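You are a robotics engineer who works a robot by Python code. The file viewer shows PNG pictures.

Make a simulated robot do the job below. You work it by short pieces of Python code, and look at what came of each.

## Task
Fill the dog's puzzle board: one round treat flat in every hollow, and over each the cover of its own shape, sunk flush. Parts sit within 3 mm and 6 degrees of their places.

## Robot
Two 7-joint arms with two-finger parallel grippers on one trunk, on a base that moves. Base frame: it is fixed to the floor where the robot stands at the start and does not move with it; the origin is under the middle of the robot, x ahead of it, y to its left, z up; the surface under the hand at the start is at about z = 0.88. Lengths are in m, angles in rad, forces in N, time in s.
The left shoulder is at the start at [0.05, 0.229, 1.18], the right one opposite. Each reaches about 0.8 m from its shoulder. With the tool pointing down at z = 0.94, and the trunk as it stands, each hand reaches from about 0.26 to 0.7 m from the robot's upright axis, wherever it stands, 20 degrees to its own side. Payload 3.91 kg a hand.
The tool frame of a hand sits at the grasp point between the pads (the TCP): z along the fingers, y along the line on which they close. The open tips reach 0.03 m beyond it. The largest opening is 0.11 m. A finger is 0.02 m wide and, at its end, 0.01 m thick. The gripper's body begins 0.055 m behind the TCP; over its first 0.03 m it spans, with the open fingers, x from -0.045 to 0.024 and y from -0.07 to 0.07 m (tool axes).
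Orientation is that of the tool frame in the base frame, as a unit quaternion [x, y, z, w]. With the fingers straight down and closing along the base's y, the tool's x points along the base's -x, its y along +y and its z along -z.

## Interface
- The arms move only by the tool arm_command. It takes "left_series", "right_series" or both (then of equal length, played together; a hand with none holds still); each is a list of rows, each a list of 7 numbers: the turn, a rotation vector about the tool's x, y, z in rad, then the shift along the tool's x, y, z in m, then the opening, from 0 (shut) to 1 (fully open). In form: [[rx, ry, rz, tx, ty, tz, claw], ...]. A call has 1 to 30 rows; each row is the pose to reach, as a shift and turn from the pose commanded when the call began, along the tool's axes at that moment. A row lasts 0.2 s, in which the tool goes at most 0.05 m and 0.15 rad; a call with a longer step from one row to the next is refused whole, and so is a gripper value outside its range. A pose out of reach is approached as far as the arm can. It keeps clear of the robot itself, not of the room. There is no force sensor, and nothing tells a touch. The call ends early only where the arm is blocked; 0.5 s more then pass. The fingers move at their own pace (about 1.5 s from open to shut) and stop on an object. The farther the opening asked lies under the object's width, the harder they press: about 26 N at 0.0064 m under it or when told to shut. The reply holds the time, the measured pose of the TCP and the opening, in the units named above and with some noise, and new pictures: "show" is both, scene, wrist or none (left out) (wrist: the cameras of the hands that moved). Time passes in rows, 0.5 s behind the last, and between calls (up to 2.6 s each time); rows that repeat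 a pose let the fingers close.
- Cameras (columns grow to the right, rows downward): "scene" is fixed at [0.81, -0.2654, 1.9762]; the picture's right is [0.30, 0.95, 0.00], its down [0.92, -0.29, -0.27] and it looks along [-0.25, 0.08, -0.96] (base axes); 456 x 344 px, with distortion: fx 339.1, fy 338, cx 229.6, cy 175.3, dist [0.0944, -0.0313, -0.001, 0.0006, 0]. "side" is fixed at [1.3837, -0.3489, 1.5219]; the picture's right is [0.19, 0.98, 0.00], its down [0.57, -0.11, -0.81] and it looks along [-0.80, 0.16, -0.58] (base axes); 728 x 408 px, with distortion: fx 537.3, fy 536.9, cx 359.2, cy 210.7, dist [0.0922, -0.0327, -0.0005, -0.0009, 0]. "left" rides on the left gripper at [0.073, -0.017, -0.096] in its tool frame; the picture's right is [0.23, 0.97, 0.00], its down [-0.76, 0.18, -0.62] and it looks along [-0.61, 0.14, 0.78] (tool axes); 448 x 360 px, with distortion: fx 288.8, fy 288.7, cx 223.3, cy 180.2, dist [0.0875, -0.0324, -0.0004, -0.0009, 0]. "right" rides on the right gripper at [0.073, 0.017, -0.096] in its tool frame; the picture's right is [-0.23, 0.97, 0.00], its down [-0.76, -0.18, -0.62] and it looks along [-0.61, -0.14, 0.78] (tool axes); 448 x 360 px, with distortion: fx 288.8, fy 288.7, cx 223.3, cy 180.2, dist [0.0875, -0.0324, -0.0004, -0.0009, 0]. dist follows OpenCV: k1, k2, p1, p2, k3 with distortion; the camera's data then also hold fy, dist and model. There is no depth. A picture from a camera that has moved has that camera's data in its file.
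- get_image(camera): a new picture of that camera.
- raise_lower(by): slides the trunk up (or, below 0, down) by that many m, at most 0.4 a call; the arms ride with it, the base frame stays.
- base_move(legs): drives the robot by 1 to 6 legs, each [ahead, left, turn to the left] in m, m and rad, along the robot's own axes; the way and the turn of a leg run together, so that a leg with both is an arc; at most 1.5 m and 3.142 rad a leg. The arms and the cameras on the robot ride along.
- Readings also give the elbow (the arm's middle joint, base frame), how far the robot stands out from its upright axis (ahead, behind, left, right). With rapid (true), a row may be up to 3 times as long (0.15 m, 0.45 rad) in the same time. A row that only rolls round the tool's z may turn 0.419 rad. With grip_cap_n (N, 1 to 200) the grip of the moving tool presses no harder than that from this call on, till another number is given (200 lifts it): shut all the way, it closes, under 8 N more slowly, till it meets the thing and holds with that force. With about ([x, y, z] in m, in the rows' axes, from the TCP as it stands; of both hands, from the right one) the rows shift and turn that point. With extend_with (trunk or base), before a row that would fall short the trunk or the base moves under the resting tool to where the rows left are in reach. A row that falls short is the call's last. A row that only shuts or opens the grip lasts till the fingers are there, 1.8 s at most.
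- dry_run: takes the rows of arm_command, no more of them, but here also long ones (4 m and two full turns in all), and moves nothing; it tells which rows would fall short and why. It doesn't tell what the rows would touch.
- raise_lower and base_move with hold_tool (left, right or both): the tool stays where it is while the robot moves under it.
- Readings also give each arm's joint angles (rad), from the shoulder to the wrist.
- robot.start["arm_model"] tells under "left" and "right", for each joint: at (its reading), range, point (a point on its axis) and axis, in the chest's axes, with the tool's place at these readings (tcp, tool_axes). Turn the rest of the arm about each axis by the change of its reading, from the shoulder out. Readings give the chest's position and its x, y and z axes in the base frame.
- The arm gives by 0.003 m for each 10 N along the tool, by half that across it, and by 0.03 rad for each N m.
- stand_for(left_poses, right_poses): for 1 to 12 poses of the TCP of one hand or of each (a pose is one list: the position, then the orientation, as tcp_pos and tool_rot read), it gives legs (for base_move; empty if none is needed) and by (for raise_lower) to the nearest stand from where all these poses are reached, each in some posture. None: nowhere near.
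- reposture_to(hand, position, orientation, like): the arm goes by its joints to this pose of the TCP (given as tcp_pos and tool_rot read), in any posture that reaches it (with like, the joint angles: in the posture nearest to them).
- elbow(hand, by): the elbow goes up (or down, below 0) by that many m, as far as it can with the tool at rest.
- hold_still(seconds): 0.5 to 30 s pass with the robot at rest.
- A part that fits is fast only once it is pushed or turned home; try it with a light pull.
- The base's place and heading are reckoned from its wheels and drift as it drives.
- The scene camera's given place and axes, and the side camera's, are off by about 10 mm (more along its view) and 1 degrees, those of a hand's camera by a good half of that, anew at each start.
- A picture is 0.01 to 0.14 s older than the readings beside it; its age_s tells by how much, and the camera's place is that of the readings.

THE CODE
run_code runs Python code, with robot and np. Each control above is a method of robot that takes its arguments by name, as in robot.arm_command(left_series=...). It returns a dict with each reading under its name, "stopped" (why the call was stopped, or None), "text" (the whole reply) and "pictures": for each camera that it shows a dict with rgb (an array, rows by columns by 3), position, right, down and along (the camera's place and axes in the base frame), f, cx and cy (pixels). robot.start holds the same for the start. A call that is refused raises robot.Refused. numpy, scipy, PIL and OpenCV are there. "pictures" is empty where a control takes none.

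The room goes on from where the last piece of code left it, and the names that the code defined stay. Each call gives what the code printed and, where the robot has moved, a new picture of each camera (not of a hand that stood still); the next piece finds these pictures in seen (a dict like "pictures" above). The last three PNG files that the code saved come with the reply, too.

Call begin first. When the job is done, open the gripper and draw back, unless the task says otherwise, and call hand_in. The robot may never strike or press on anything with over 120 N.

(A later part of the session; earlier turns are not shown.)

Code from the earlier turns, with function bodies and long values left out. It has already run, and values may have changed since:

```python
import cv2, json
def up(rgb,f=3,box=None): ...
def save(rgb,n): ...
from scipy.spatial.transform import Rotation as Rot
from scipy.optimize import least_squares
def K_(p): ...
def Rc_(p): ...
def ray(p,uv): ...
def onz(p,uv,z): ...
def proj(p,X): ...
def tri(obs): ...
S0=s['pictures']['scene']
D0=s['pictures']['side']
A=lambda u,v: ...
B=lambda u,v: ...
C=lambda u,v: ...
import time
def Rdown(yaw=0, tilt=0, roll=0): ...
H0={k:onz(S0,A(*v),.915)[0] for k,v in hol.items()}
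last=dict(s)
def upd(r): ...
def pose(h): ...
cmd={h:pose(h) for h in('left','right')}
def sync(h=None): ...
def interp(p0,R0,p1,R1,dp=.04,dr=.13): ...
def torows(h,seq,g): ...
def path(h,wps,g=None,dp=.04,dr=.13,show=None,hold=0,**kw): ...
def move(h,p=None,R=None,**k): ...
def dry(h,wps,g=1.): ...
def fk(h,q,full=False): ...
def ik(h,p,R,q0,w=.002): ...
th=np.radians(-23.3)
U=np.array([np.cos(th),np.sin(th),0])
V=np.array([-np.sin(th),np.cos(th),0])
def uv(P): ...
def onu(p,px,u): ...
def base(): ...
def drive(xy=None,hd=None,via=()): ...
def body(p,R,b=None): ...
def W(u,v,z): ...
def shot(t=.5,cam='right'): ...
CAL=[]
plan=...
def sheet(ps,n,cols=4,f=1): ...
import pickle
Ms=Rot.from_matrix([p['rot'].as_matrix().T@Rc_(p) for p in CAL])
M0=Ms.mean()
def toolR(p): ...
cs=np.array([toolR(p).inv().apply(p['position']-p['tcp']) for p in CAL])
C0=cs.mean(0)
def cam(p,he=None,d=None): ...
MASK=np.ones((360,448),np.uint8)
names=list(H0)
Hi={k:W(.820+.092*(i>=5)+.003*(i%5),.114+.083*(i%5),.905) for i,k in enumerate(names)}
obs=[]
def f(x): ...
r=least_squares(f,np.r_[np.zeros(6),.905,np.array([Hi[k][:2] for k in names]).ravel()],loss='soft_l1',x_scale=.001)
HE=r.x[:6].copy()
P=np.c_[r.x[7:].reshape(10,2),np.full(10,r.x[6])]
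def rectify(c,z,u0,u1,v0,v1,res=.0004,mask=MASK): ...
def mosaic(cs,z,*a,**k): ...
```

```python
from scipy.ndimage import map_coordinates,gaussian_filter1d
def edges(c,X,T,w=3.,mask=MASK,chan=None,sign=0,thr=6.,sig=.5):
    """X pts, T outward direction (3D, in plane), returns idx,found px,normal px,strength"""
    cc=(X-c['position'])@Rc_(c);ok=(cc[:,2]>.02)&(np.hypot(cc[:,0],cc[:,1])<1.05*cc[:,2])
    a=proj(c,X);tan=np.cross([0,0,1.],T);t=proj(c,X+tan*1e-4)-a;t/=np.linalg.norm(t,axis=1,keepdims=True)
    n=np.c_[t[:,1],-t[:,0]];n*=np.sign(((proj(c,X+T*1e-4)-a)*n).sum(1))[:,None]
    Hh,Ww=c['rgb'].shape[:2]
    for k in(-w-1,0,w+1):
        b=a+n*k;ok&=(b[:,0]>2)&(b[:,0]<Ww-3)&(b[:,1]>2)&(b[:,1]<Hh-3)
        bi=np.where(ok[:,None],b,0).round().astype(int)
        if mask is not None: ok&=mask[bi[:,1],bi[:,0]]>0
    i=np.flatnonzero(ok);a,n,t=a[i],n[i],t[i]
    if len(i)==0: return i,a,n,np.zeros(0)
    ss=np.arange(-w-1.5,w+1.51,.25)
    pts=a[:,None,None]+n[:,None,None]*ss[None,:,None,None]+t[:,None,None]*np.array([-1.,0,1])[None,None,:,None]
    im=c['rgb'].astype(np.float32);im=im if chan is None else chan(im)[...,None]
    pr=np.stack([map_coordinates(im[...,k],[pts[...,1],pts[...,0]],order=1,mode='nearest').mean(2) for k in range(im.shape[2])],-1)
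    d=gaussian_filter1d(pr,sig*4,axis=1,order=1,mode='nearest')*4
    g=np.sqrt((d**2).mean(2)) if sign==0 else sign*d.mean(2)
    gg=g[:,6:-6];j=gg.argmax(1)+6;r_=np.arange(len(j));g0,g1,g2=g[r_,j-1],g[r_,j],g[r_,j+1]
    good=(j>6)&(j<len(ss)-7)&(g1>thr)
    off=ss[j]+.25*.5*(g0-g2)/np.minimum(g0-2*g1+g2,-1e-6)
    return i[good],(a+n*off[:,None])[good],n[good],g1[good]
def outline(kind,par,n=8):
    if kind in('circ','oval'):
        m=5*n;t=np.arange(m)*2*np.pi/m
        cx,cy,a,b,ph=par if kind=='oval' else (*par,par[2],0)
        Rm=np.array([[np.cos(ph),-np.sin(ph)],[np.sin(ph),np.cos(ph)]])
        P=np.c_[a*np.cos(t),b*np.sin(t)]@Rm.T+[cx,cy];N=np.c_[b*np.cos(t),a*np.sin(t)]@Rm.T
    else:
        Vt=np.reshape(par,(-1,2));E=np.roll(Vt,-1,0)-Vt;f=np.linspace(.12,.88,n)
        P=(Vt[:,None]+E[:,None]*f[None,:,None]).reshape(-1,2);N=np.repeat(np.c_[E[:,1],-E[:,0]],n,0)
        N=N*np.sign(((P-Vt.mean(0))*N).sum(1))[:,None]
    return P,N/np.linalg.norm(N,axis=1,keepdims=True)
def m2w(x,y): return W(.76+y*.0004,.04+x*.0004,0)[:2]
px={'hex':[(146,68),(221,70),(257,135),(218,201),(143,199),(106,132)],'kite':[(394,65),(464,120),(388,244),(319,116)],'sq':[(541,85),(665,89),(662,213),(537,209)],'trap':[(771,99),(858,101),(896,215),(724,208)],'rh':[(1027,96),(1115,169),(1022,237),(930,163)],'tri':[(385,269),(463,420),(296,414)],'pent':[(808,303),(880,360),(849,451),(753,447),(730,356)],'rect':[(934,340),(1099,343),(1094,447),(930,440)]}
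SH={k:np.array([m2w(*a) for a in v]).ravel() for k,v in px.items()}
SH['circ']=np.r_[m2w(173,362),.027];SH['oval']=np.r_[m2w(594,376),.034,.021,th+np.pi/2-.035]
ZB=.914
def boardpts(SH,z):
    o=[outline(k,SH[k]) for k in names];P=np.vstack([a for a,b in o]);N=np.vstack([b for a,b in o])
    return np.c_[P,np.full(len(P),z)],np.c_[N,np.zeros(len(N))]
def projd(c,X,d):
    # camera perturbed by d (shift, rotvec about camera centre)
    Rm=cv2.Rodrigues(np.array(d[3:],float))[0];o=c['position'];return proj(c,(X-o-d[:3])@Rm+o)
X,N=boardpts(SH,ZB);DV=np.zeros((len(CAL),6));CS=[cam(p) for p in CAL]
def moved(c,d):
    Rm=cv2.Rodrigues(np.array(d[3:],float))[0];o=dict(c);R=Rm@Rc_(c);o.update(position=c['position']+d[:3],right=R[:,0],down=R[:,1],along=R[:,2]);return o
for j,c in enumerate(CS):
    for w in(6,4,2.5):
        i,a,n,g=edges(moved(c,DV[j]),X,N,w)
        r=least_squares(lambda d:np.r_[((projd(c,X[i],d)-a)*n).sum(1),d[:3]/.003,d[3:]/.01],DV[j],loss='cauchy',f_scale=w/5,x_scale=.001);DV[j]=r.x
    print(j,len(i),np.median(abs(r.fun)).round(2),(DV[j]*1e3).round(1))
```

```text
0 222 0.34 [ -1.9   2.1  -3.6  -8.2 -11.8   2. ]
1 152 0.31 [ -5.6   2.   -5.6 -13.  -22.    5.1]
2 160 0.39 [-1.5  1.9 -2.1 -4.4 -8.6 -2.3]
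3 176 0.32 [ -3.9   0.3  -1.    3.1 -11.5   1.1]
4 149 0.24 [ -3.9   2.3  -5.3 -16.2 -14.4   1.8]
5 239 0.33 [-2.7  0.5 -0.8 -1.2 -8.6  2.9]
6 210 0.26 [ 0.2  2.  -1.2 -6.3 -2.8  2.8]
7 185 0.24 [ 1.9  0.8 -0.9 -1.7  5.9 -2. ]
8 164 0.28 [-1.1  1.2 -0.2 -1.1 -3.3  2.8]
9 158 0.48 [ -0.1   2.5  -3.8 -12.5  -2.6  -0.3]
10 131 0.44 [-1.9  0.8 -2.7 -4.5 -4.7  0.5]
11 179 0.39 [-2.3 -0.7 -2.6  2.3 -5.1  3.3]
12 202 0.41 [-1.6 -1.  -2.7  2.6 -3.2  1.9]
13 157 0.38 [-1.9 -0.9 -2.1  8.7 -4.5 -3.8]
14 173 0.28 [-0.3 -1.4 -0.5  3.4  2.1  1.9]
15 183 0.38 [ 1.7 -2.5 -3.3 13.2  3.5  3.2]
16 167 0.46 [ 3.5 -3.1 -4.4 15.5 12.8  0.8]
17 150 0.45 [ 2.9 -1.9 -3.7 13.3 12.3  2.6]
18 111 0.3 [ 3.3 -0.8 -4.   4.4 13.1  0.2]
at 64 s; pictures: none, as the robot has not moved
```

```python
keys=names;sz=[len(SH[k]) for k in keys];ix=np.r_[0,np.cumsum(sz)]
def unpack(x): return {k:x[ix[i]:ix[i+1]] for i,k in enumerate(keys)}
CF=[moved(c,d) for c,d in zip(CS,DV)]   # free cameras
def toolpose(p,src):
    if src=='cam': Rt=toolR(p);return p['position']-Rt.apply(C0),Rt
    return p['tcp'],p['rot']
def ba(CF,SH,ZB,HE,src,w,sp=.001,sr=.003):
    X,N=boardpts(SH,ZB);E=[edges(c,X,N,w,thr=8) for c in CF];nv=len(CF)
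    TP=[toolpose(p,src) for p in CAL];Rcs=[Rc_(c) for c in CF]
    def f(x):
        X,_=boardpts(unpack(x[7+6*nv:]),x[6]);he=x[:6];D=x[7:7+6*nv].reshape(nv,6);o=[];pr=[]
        Mh=(Rot.from_rotvec(he[3:])*M0).as_matrix()
        for j,(i,a,n,g) in enumerate(E):
            e=((projd(CF[j],X[i],D[j])-a)*n).sum(1)/.4;o.append(np.sign(e)*np.sqrt(np.log1p(e*e))*.5)
            t,Rt=TP[j];Rt=Rt.as_matrix()
            Rcam=cv2.Rodrigues(D[j,3:].copy())[0]@Rcs[j];Rtool=Rcam@Mh.T;ttool=CF[j]['position']+D[j,:3]-Rtool@(C0+he[:3])
            pr.append(np.r_[(ttool-t)/sp,cv2.Rodrigues(Rtool@Rt.T)[0].ravel()/sr])
        return np.concatenate(o+pr)
    x0=np.r_[HE,ZB,np.zeros(6*nv),np.concatenate([SH[k] for k in keys])]
    r=least_squares(f,x0,x_scale=.001,max_nfev=15)
    D=r.x[7:7+6*nv].reshape(nv,6);pr=r.fun[-6*nv:].reshape(nv,6)*np.r_[[sp]*3,[sr]*3]
    return [moved(c,d) for c,d in zip(CF,D)],unpack(r.x[7+6*nv:]),r.x[6],r.x[:6],pr,r
t0=time.time()
for w in(3,2):
    CF,SH,ZB,HE1,pr,r=ba(CF,SH,ZB,HE,'cam',w);print(ZB,HE1,pr.std(0)*1e3,r.cost,time.time()-t0)
print((pr*1e3).round(1))
CF2,SH2,ZB2,HE2,pr2,r2=ba(CF,SH,ZB,HE,'tcp',2);print(ZB2,HE2,pr2.std(0)*1e3,r2.cost)
print((pr2*1e3).round(1))
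```

```text
0.913628670410483 [ 0.0008  0.0026  0.0047 -0.0023 -0.0031  0.0057] [0.5657 0.4249 0.459  0.7433 0.7292 0.7792] 201.91938995155598 15.219078779220581
0.9135979489376207 [ 0.0008  0.0027  0.0048 -0.002  -0.0031  0.0056] [0.5568 0.4266 0.4489 0.7313 0.8272 0.8161] 160.40673193582072 28.395612955093384
[[ 1.1  0.1 -0.2  0.1 -0.7  0.3]
 [-0.5 -0.  -0.5 -0.6 -0.6  0.5]
 [ 0.2  0.2  0.   0.1  0.2 -0. ]
 [-0.8  0.1  0.2  0.3  1.7 -1. ]
 [-0.1 -1.  -0.1 -1.1 -0.5 -1.3]
 [ 0.3 -0.   0.7 -0.4  0.4  0.6]
 [ 0.7 -0.2  0.1 -0.4 -0.8  1.1]
 [-0.5 -0.3  0.3 -0.5  0.4  0.5]
 [-0.3  0.3  0.7 -0.5 -0.7 -0. ]
 [ 0.2 -0.7 -0.5  0.3 -0.9 -0.4]
 [-0.6  0.1  0.3 -0.9  1.2 -0.6]
 [-0.6  0.2 -0.6  0.6  0.2  0.4]
 [-0.4  0.4 -0.6 -1.  -0.  -2.5]
 [-0.3  0.9 -0.2  1.9  0.8  0.2]
 [-0.5 -0.2 -0.2 -0.1  1.2  0.5]
 [ 0.7  0.1  0.2  1.1 -1.1  0.4]
 [ 0.4  0.2 -0.6  0.6 -0.7  0.6]
 [ 0.6  0.4  0.9 -0.3 -1.2  0.5]
 [ 0.6 -0.5  0.1 -0.2 -0.4  0.2]]
0.915988227551105 [ 0.0012  0.0024  0.0022 -0.0017 -0.0031  0.0029] [0.4761 0.5702 0.6804 0.7209 0.6877 1.0931] 163.27824955890733
[[ 0.1 -1.6  0.  -0.9  0.5 -0.9]
 [-1.1 -0.2 -0.6 -0.7 -0.3 -0.4]
 [ 0.3  0.6 -0.2  0.7  0.5 -0.1]
 [-0.1 -0.7  0.5 -0.7 -0.1 -0.1]
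 [ 0.9 -0.4 -0.6 -1.3 -1.8  0.6]
 [ 0.1  0.7  1.   0.3  0.8 -1.6]
 [ 0.6  0.8 -0.2 -0.3  0.2  0.4]
 [-0.2 -0.  -1.1  0.  -0.5  2. ]
 [ 0.1 -0.4  0.7 -1.3 -0.6  1.1]
 [-0.3  0.3 -0.3  0.7 -0.6 -0.1]
 [-0.1  0.3 -0.7 -0.4  1.  -0.2]
 [ 0.3 -0.2  1.1 -0.3 -0.3 -0.7]
 [-0.2  0.4 -0.1 -0.9 -0.1  0.2]
 [ 0.2 -0.7 -0.   0.5  0.3  1.1]
 [ 0.   0.4  0.2  1.2  0.3  1.1]
 [-1.2 -0.1 -0.9 -0.2  0.8  0.5]
 [-0.   0.  -0.5  0.2 -0.5 -1.9]
 [ 0.1  0.5  0.1 -0.9 -1.2 -2.3]
 [ 0.3  0.1  1.5  0.6 -0.6  1.1]]
at 64 s; pictures: none, as the robot has not moved
```

```python
HE=HE1.copy()
def toolcam(p,he=None):
    he=HE if he is None else he
    R=(Rot.from_rotvec(he[3:])*M0).as_matrix();o=dict(p);o.update(position=C0+he[:3],right=R[:,0],down=R[:,1],along=R[:,2]);return o
def draw(c,polys,f=3,box=None,closed=True,dots=None):
    box=box or (0,0,c['rgb'].shape[1],c['rgb'].shape[0])
    im=np.ascontiguousarray(up(c['rgb'],f,box))
    for X,col in polys:
        a=((proj(c,X)-box[:2]+.5)*f-.5)
        if np.abs(a).max()<2e4: cv2.polylines(im,[(a*16).round().astype(np.int32)],closed,col,1,cv2.LINE_AA,4)
    if dots is not None:
        for a in ((np.asarray(dots)-box[:2]+.5)*f-.5): cv2.circle(im,tuple((a*16).round().astype(int).tolist()),24,(255,255,0),-1,cv2.LINE_AA,4)
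    return im
def fing(w): return [np.array([[.01,y,-.03],[.01,y,.03],[-.01,y,.03],[-.01,y,-.03]]) for y in(-w/2,w/2)]
ims=[]
for he in(HE1,HE2):
    c=toolcam(CAL[0],he);ims.append(np.hstack([draw(c,[(x,(255,0,0)) for x in fing(.11)],6,b) for b in((40,130,160,230),(320,80,440,180))]))
save(np.vstack(ims),'a.png')
for k in names:
    if k in('circ','oval'): print(k,SH[k]*1e3)
    else:
        Vt=SH[k].reshape(-1,2);E=np.roll(Vt,-1,0)-Vt;print(k,(np.linalg.norm(E,axis=1)*1e3).round(1),np.degrees(np.arctan2(E[:,1],E[:,0])).round(1))
save(mosaic(CF,ZB,.76,.98,.04,.52,res=.0003),'b.png')
```

```text
hex [30.3 30.4 30.2 30.5 30.2 30.4] [  64.7    5.1  -55.4 -115.  -175.3  124.9]
kite [35.2 58.7 58.8 34.9] [  30.5  -55.  -175.8   98.9]
sq [49.8 49.7 49.9 49.6] [  64.8  -25.2 -115.3  154.6]
trap [35.  46.8 68.4 46.5] [  65.    -4.1 -115.3  133.8]
rh [46.4 46.7 46.5 46.7] [  28.9  -79.5 -151.1  100.4]
circ [ 874.0122 -257.2714   26.665 ]
tri [67.4 67.3 67.3] [   4.8 -115.3  124.9]
oval [ 946.2203 -105.0553   33.911    21.307  1103.8931]
pent [38.1 36.  38.5 36.7 37.1] [  29.   -43.2 -115.   172.7  100.9]
rect [66.5 39.4 66.3 39.6] [  64.8  -25.4 -115.   155. ]
at 64 s; pictures: a.png, b.png
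```

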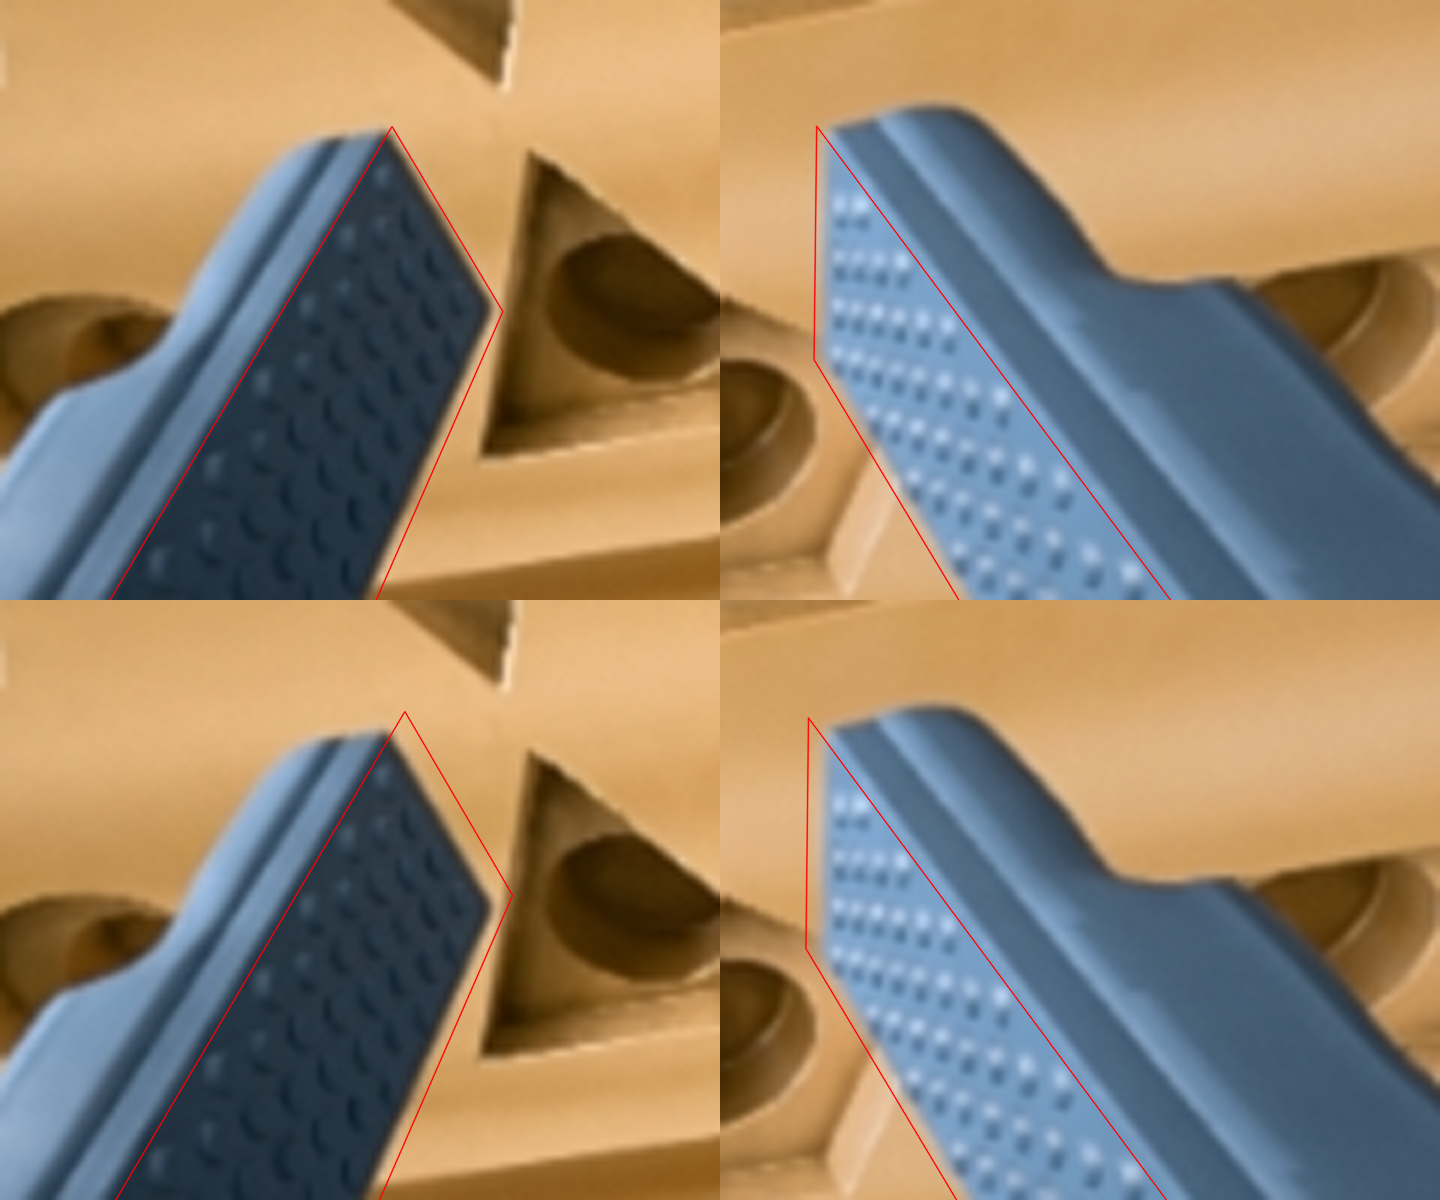

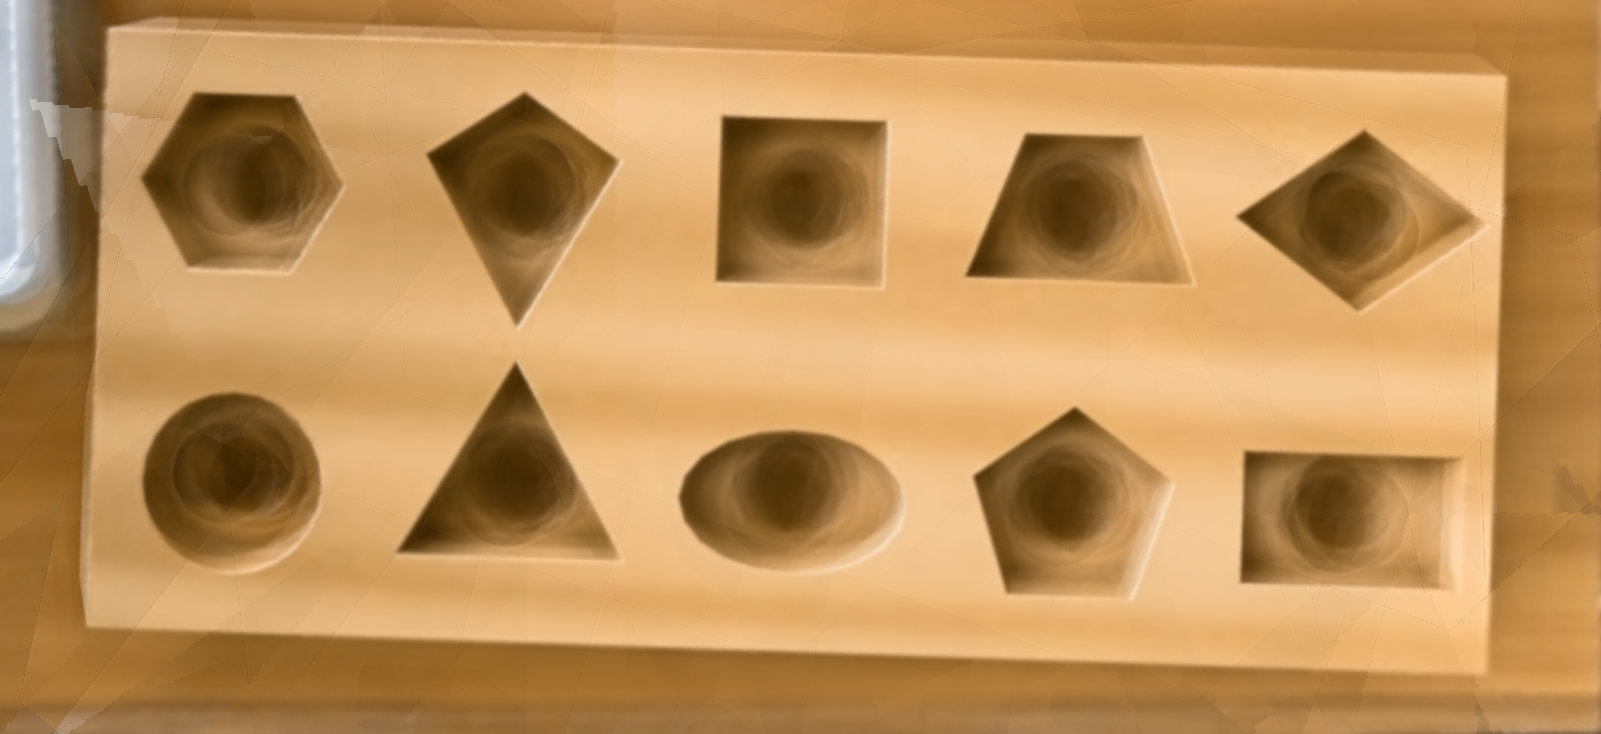

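```python
from matplotlib.path import Path as MP
```

```text
Traceback (most recent call last):
  File "code23", line 2, in <module>
    from matplotlib.path import Path as MP
ModuleNotFoundError: No module named 'matplotlib'
at 64 s; pictures: none, as the robot has not moved
```

```python
save(np.vstack([np.hstack([mosaic(CF,ZB-d,.79,.85,.25,.40,res=.0002) for d in dd]) for dd in ((.006,.008),(.010,.012),(.016,.018),(.020,.022),(.024,.026))]),'a.png')
```

```text
at 64 s; pictures: a.png
```

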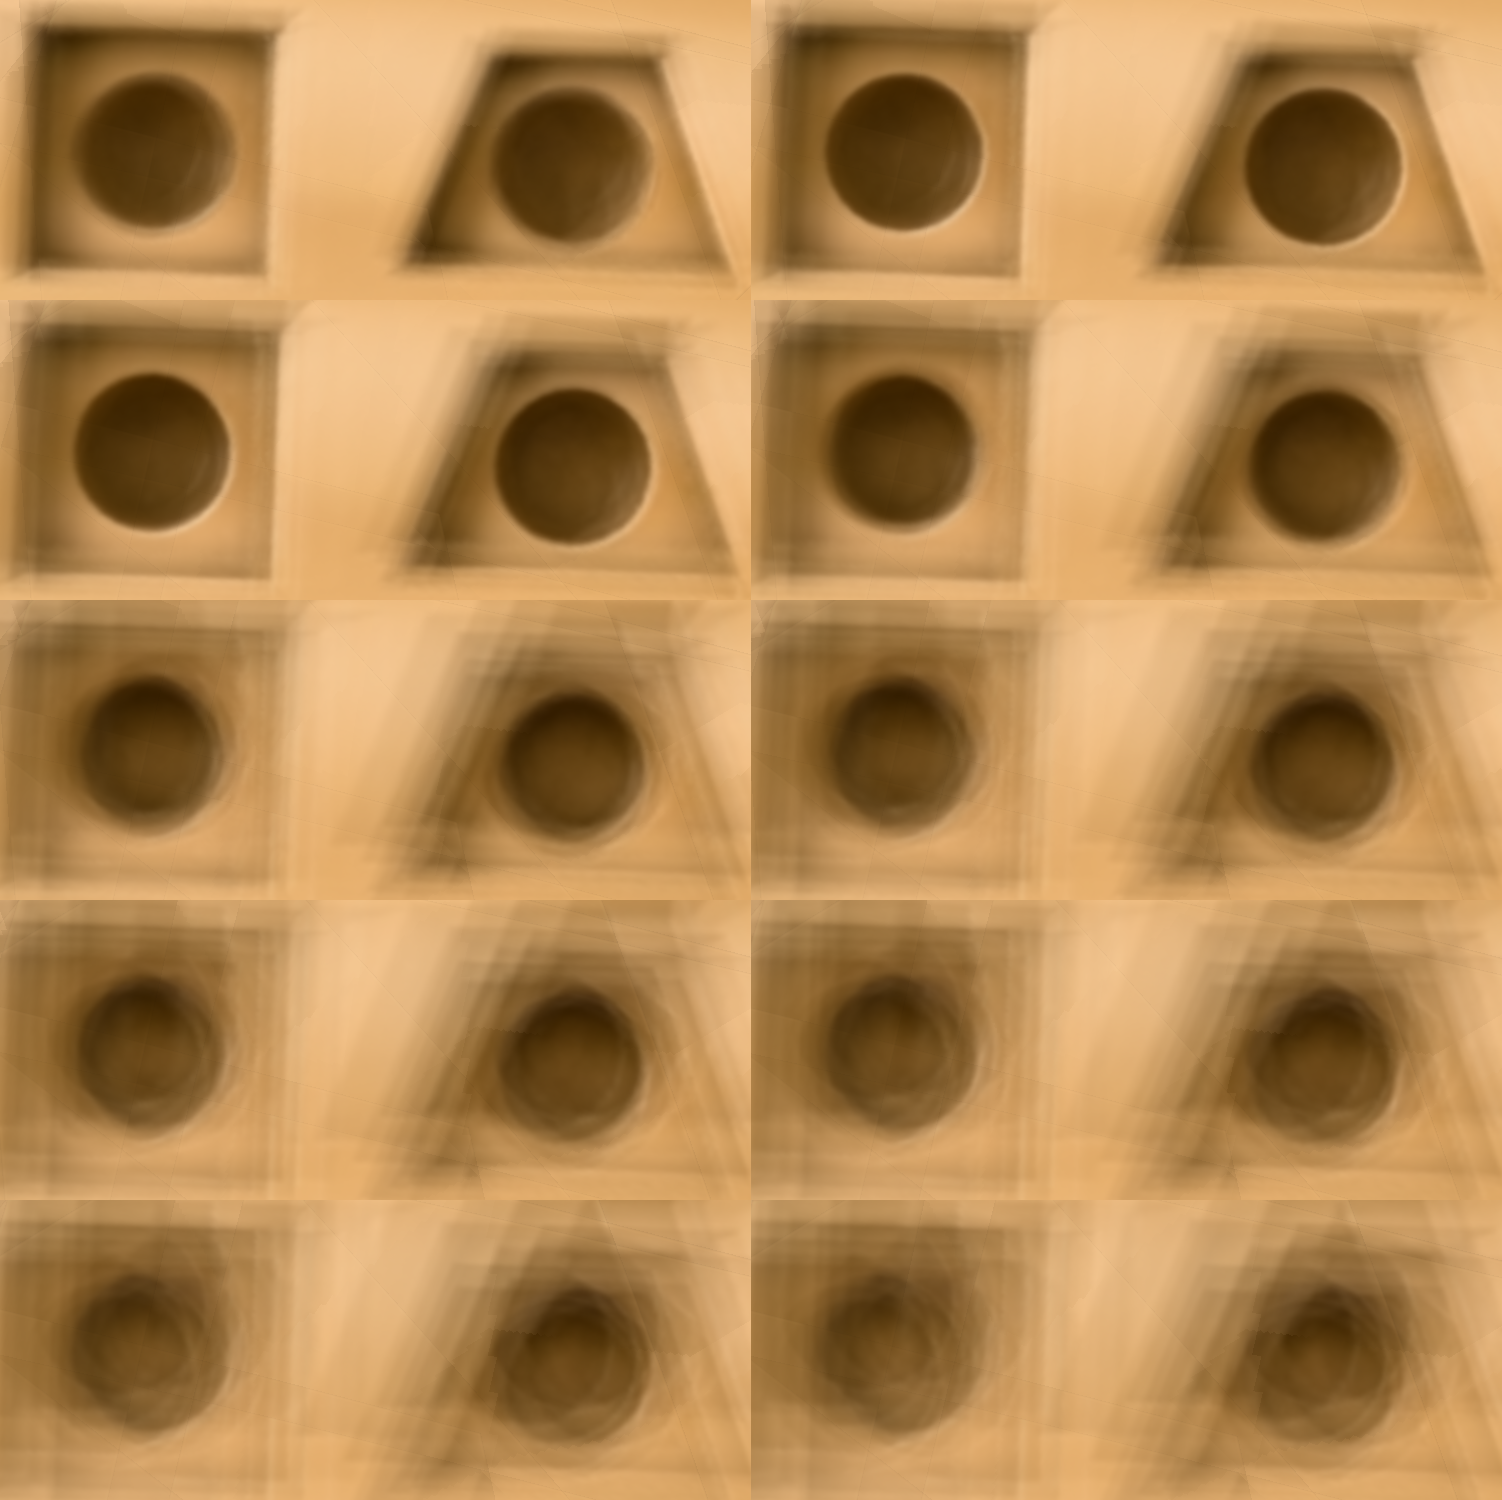

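```python
def centroid(k,par):
    if k in('circ','oval'): return np.array(par[:2])
    Vt=np.reshape(par,(-1,2));V2=np.roll(Vt,-1,0);cr=Vt[:,0]*V2[:,1]-V2[:,0]*Vt[:,1];return ((Vt+V2)*cr[:,None]).sum(0)/(3*cr.sum())
def circ3(x,y,r,z,n=8):
    P,N=outline('circ',(x,y,r),n);return np.c_[P,np.full(len(P),z)],np.c_[N,np.zeros(len(N))]
HC={}
for k in names:
    x=np.r_[centroid(k,SH[k]),.0157,ZB-.009]
    for w in(6,3,2):
        X,N=circ3(*x);E=[edges(c,X,N,w,sign=1,thr=6) for c in CF]
        r=least_squares(lambda x:np.concatenate([((proj(c,circ3(*x)[0][i])-a)*n).sum(1) for c,(i,a,n,g) in zip(CF,E) if len(i)]),x,loss='cauchy',f_scale=w/6,x_scale=.001);x=r.x
    HC[k]=x;print(k,x*1e3,((x[:2]-centroid(k,SH[k]))*1e3).round(2),round((ZB-x[3])*1e3,2),len(r.fun))
G=np.array([[(i%5-2),(.5 if i<5 else -.5)] for i in range(10)])
def R2(a): return np.array([[np.cos(a),-np.sin(a)],[np.sin(a),np.cos(a)]])
Cn=np.array([HC[k][:2] for k in names])
r=least_squares(lambda x:((G*x[3:5])@R2(x[2]).T+x[:2]-Cn).ravel(),[.9,-.1,1.13,.084,.09]);print(r.x,np.degrees(r.x[2]),(r.fun*1e3).round(2))
BP=r.x[:3].copy();GRID=dict(zip(names,G*r.x[3:5]))
for k in names:
    if k not in('circ','oval'): print(k,(((SH[k].reshape(-1,2)-BP[:2])@R2(BP[2])-GRID[k])*1e3).round(1).tolist())
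    else: print(k,(((SH[k][:2]-BP[:2])@R2(BP[2])-GRID[k])*1e3).round(1))
ims=[]
for j,k in((10,'oval'),(9,'sq'),(12,'circ')):
    c=CF[j];a=proj(c,np.r_[HC[k][:2],ZB-.01])[0].astype(int);x=HC[k]
    ims.append(draw(c,[(circ3(x[0],x[1],x[2],ZB-d)[0],col) for d,col in((.009,(0,255,0)),(.020,(255,0,0)),(.024,(0,200,255)))],6,(a[0]-40,a[1]-40,a[0]+40,a[1]+40)))
save(np.hstack(ims),'a.png')
```

```text
hex [ 792.5672 -218.8593   15.554   904.6817] [ 0.07 -0.07] 8.92 256
kite [ 828.5135 -142.9311   15.5676  904.5118] [-0.18  0.07] 9.09 408
sq [864.396  -66.982   15.6249 904.624 ] [-0.   -0.08] 8.97 620
trap [900.3489   9.0208  15.5742 904.6717] [-1.1   0.54] 8.93 452
rh [936.2582  85.0252  15.5872 904.6985] [0.22 0.02] 8.9 301
circ [ 873.9718 -257.3538   15.5253  904.5584] [-0.04 -0.08] 9.04 226
tri [ 909.9663 -181.3703   15.4865  904.4288] [ 0.28 -0.06] 9.17 421
oval [ 945.8187 -105.4053   15.5603  904.6182] [-0.4  -0.35] 8.98 605
pent [981.7228 -29.3639  15.605  904.6433] [-0.24 -0.42] 8.95 508
rect [1017.5749   46.6358   15.6081  904.6511] [-0.   -0.46] 8.95 327
[ 0.9051 -0.0862  1.1294  0.084   0.09  ] 64.70840962717978 [ 0.05 -0.05  0.    0.01  0.03  0.05 -0.02  0.03 -0.02  0.02  0.02 -0.01 -0.07 -0.   -0.01  0.02 -0.01 -0.03  0.04 -0.05]
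hex [[-15.2, 26.4], [15.1, 26.4], [30.5, 0.2], [15.4, -26.0], [-15.2, -26.1], [-30.3, 0.1]]
kite [[-0.1, 30.0], [29.0, 10.2], [-0.1, -40.8], [-29.0, 10.4]]
sq [[-24.9, 24.8], [24.9, 24.9], [25.0, -24.8], [-25.0, -24.8]]
trap [[-17.6, 22.8], [17.3, 23.0], [34.2, -20.7], [-34.2, -20.7]]
rh [[-0.0, 27.4], [37.7, 0.2], [-0.2, -27.1], [-37.9, 0.1]]
circ [0.1 0. ]
tri [[-0.1, 39.1], [33.7, -19.2], [-33.6, -19.2]]
oval [ 0.5 -0.2]
pent [[0.1, 31.5], [31.0, 9.2], [19.9, -25.1], [-18.5, -25.3], [-29.9, 9.6]]
rect [[-32.8, 19.9], [33.7, 20.0], [33.6, -19.3], [-32.7, -19.7]]
at 64 s; pictures: a.png
```

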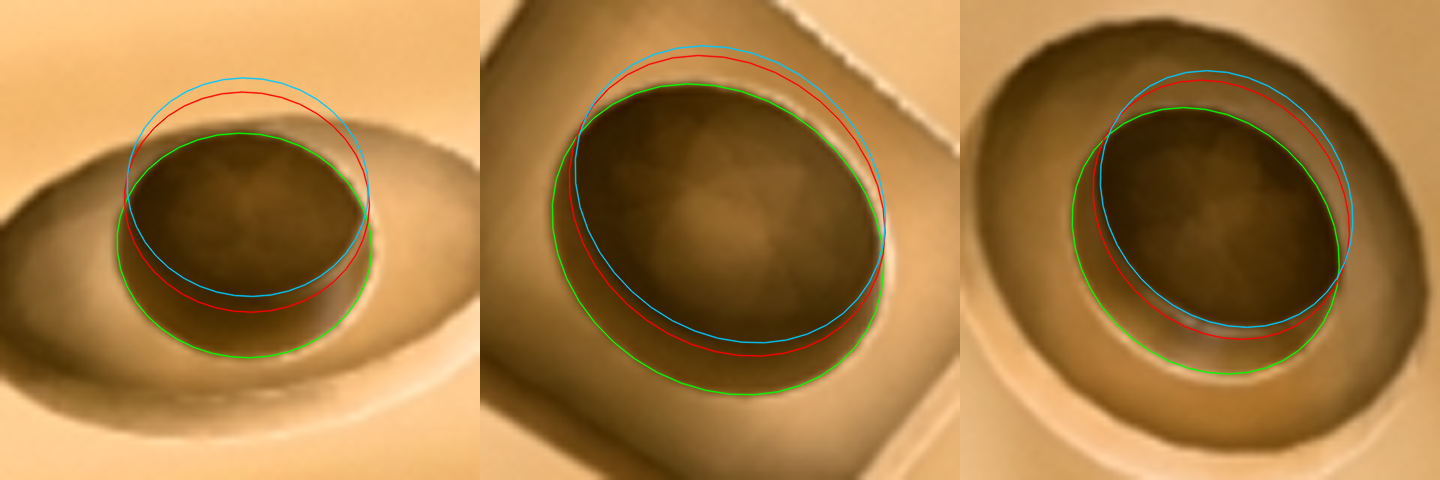

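```python
def ngon(n,R,a0): a=a0+np.arange(n)*2*np.pi/n;return np.c_[R*np.cos(a),R*np.sin(a)]
PK={'hex':ngon(6,30.3,0),'kite':np.array([(0,30.),(29,10.3),(0,-40.8),(-29,10.3)]),'sq':ngon(4,24.9*2**.5,np.pi/4),'trap':np.array([(-17.5,22.9),(17.5,22.9),(34.2,-20.7),(-34.2,-20.7)]),'rh':np.array([(0,27.2),(37.8,0),(0,-27.2),(-37.8,0)]),'circ':np.array([0,0,26.7]),'tri':ngon(3,38.8,np.pi/2),'oval':np.array([0,0,33.5,21.3,0]),'pent':ngon(5,31.4,np.pi/2),'rect':np.array([(-32.8,19.8),(32.8,19.8),(32.8,-19.8),(-32.8,-19.8)])}
PK={k:(v*1e-3).ravel() for k,v in PK.items()}
SYM={'hex':6,'kite':1,'sq':4,'trap':1,'rh':2,'circ':0,'tri':3,'oval':2,'pent':5,'rect':2}
pickle.dump((HE,M0,C0,PK,BP,GRID,ZB),open('model.pkl','wb'))
path('right',[(W(.78,.29,1.08),None),(None,Rdown(th+1.5)),(None,Rdown(th))])
r=drive(W(.15,.02,0));print(base(),r['chest position'],r['time_s'])
TR=[]
for u_,v_,z_,yw in [(.70,-.10,1.08,0),(.70,-.28,1.08,0),(.58,-.28,1.08,0)]:
    wp=[(W(u_,v_,z_),Rdown(th+yw))];d=dry('right',wp)
    if 'every row' not in d: print(u_,v_,z_,yw,d);continue
    path('right',wp);TR.append(shot());print(TR[-1]['q'],last['right_elbow'])
sheet(TR,'a.png',3)
```

```text
[ 0.147  -0.0263  0.119 ] [0.1495, -0.0269, 1.1988] 74.5
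[ 1.388  1.293 -1.127  1.834  1.595 -1.841  1.059] [0.3628, -0.5291, 1.1894]
[ 1.297  1.723 -1.115  1.74   1.646 -1.749  0.56 ] [0.2347, -0.5625, 1.2153]
[ 1.377  2.079 -1.192  2.183  1.772 -1.686  0.661] [0.1291, -0.5424, 1.2287]
at 79 s; pictures: scene, right, left, side, a.png
```

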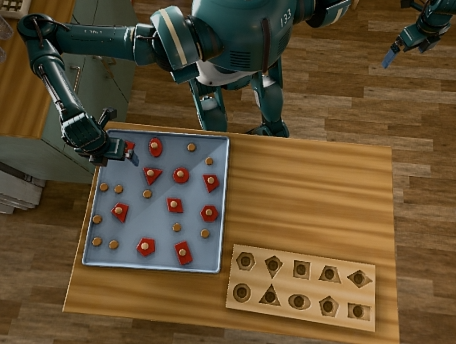

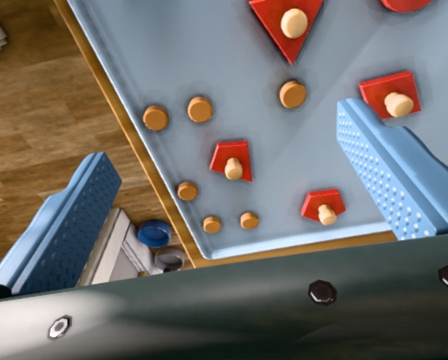

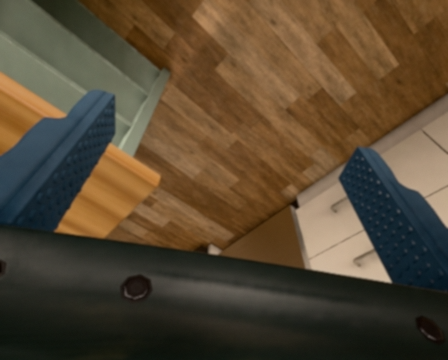

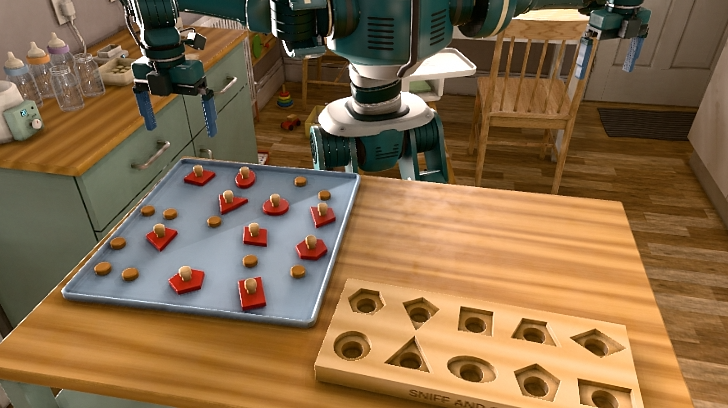

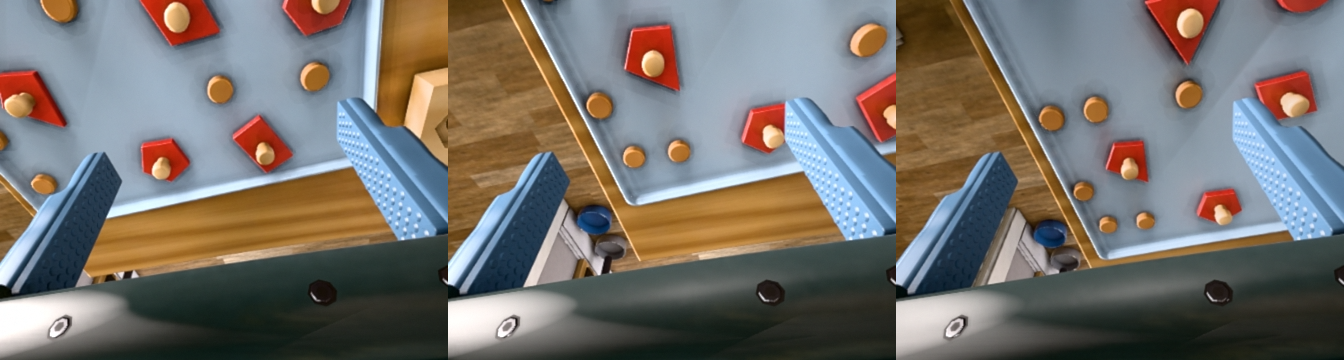

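```python
for u_,v_,z_,yw in [(.70,-.09,1.0,0),(.77,-.07,.98,0),(.74,-.03,.98,-.8),(.74,-.05,.99,-1.57),(.73,-.09,.98,.8),(.73,-.10,.99,1.57),(.76,-.07,1.0,2.6),(.68,-.12,1.03,2.6),(.66,-.24,1.04,2.6)]:
    wp=[(W(u_,v_,z_),Rdown(th+yw))];d=dry('right',wp)
    if 'every row' not in d: print(u_,v_,z_,yw,d);continue
    path('right',wp);TR.append(shot());print(TR[-1]['q'],last['right_elbow'])
sheet([p['rgb'][:300] for p in TR[3:]],'a.png',3)
save(up(TR[4]['rgb'],4,(100,0,400,260)),'b.png')
```

```text
[ 1.23   1.295 -1.213  1.857  1.496 -1.627  1.07 ] [0.3582, -0.5279, 1.1715]
[ 1.272  1.107 -1.264  1.522  1.44  -1.604  0.92 ] [0.4091, -0.4968, 1.1624]
[ 1.269  1.056 -1.264  1.625  1.426 -1.62   1.869] [0.4187, -0.4907, 1.1556]
[ 1.237  1.107 -1.201  1.648  1.429 -1.651  2.604] [0.4069, -0.5, 1.1586]
[ 1.213  1.237 -1.234  1.724  1.456 -1.583  0.192] [0.3725, -0.5217, 1.1662]
[ 1.286  1.271 -1.29   1.73   1.491 -1.59  -0.6  ] [0.3657, -0.527, 1.1762]
[ 1.316  1.129 -1.262  1.573  1.464 -1.649 -1.651] [0.4046, -0.5047, 1.172]
[ 1.288  1.415 -1.199  1.951  1.566 -1.674 -1.546] [0.325, -0.5426, 1.1904]
[ 1.25   1.78  -1.187  1.976  1.66  -1.609 -1.864] [0.2212, -0.5612, 1.2176]
at 100 s; pictures: scene, right, side, a.png, b.png
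```

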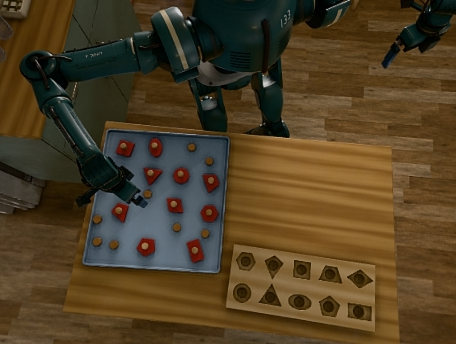

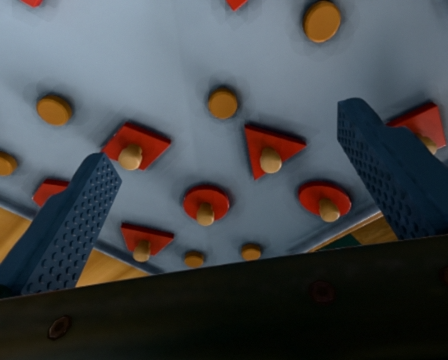

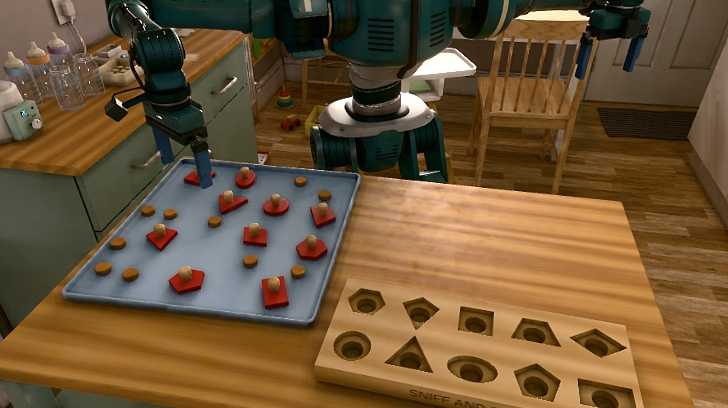

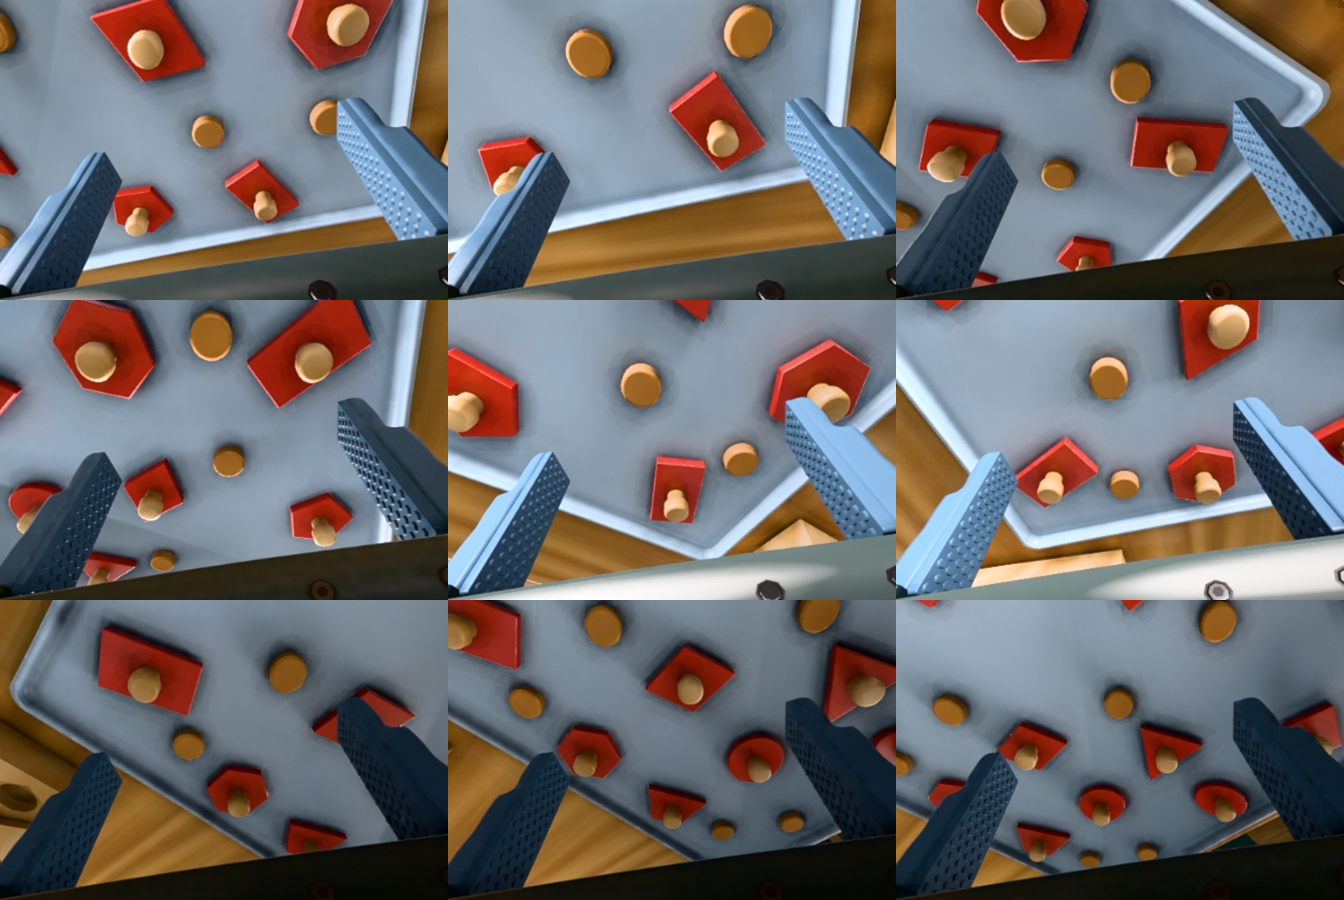

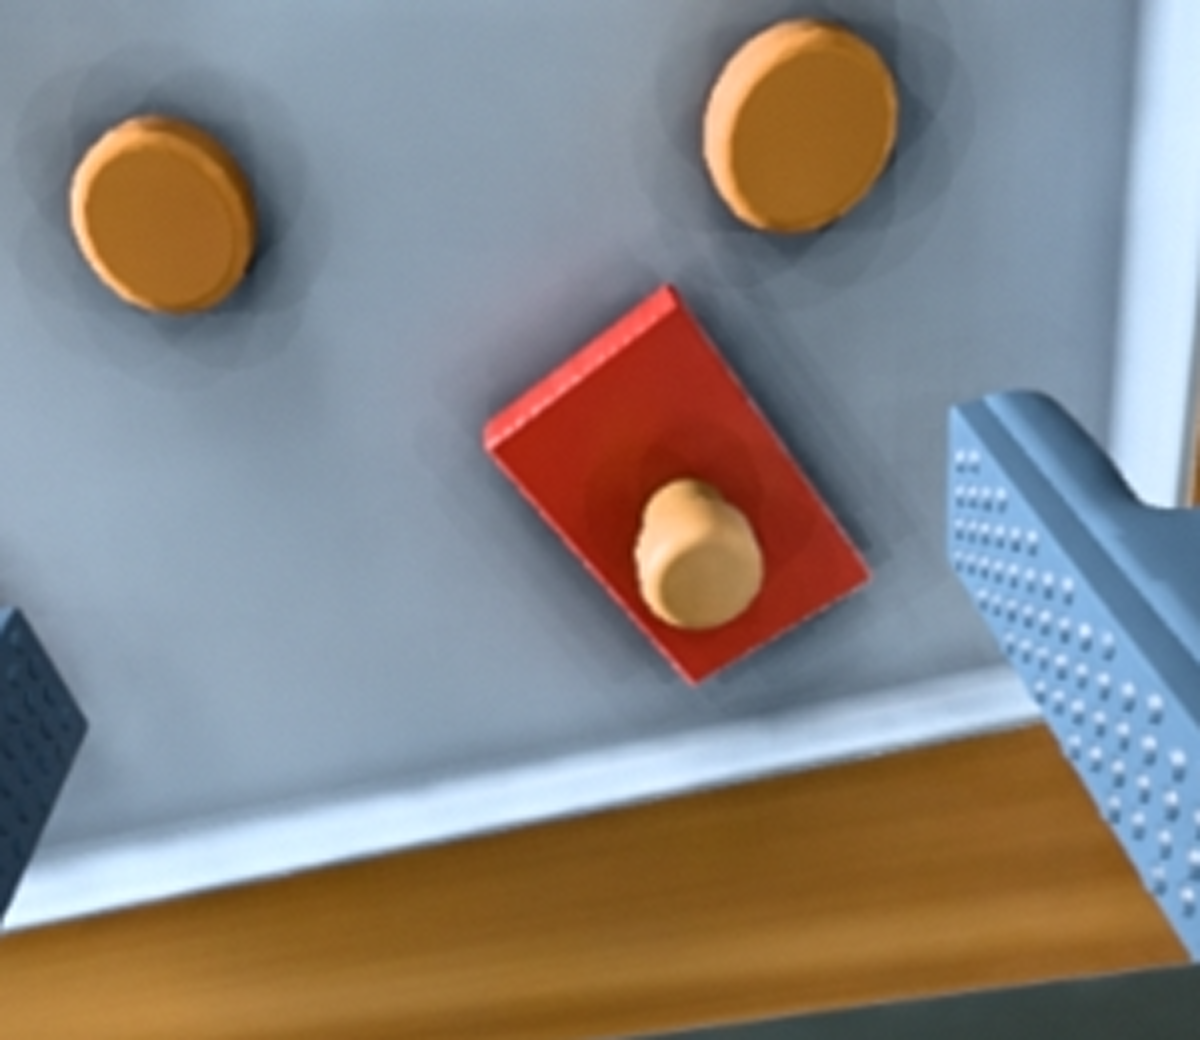

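```python
def redm(rgb):
    f=rgb.astype(np.float32)+6;return (f[...,0]-np.maximum(f[...,1],f[...,2]))/f[...,0]
for j,p in enumerate(TR):
    c=cam(p);b=((redm(p['rgb'])>.5)&(MASK>0)).astype(np.uint8);n,lab,st,ce=cv2.connectedComponentsWithStats(b)
    o=[uv(onz(c,ce[i],.895))[0,:2] for i in range(1,n) if st[i,4]>300]
    print(j,p['t'],p['tcp'][2],[a.round(3).tolist() for a in o if a[0]>.77 and a[1]>-.12])
S1=seen['scene'];D1=seen['side']
def nrm(a): g=a.astype(np.float32);return np.clip(g*(110/g.mean()),0,255).astype(np.uint8)
for a,b,n,bx in((S0,S1,'a.png',(60,110,410,344)),(D0,D1,'b.png',(50,145,680,408))):
    ga=cv2.cvtColor(nrm(a['rgb']),cv2.COLOR_RGB2GRAY);gb=cv2.cvtColor(nrm(b['rgb']),cv2.COLOR_RGB2GRAY)
    save(up(np.dstack([ga,gb,gb]),4 if n=='a.png' else 2.5,bx),n)
```

```text
0 75.8 1.0805 [[0.801, -0.077]]
1 77.8 1.0789 [[0.798, -0.091]]
2 79.4 1.0794 []
3 81.5 1.0011 [[0.797, -0.078]]
4 82.8 0.9801 [[0.789, -0.042]]
5 85.0 0.9801 [[0.793, -0.035]]
6 87.0 0.9897 [[0.801, -0.035]]
7 91.7 0.9807 [[0.785, -0.049]]
8 94.0 0.9914 [[0.792, -0.051]]
9 96.5 1.0006 [[0.803, -0.047]]
10 98.0 1.0302 [[0.785, -0.053]]
11 99.8 1.0418 []
at 100 s; pictures: a.png, b.png
```

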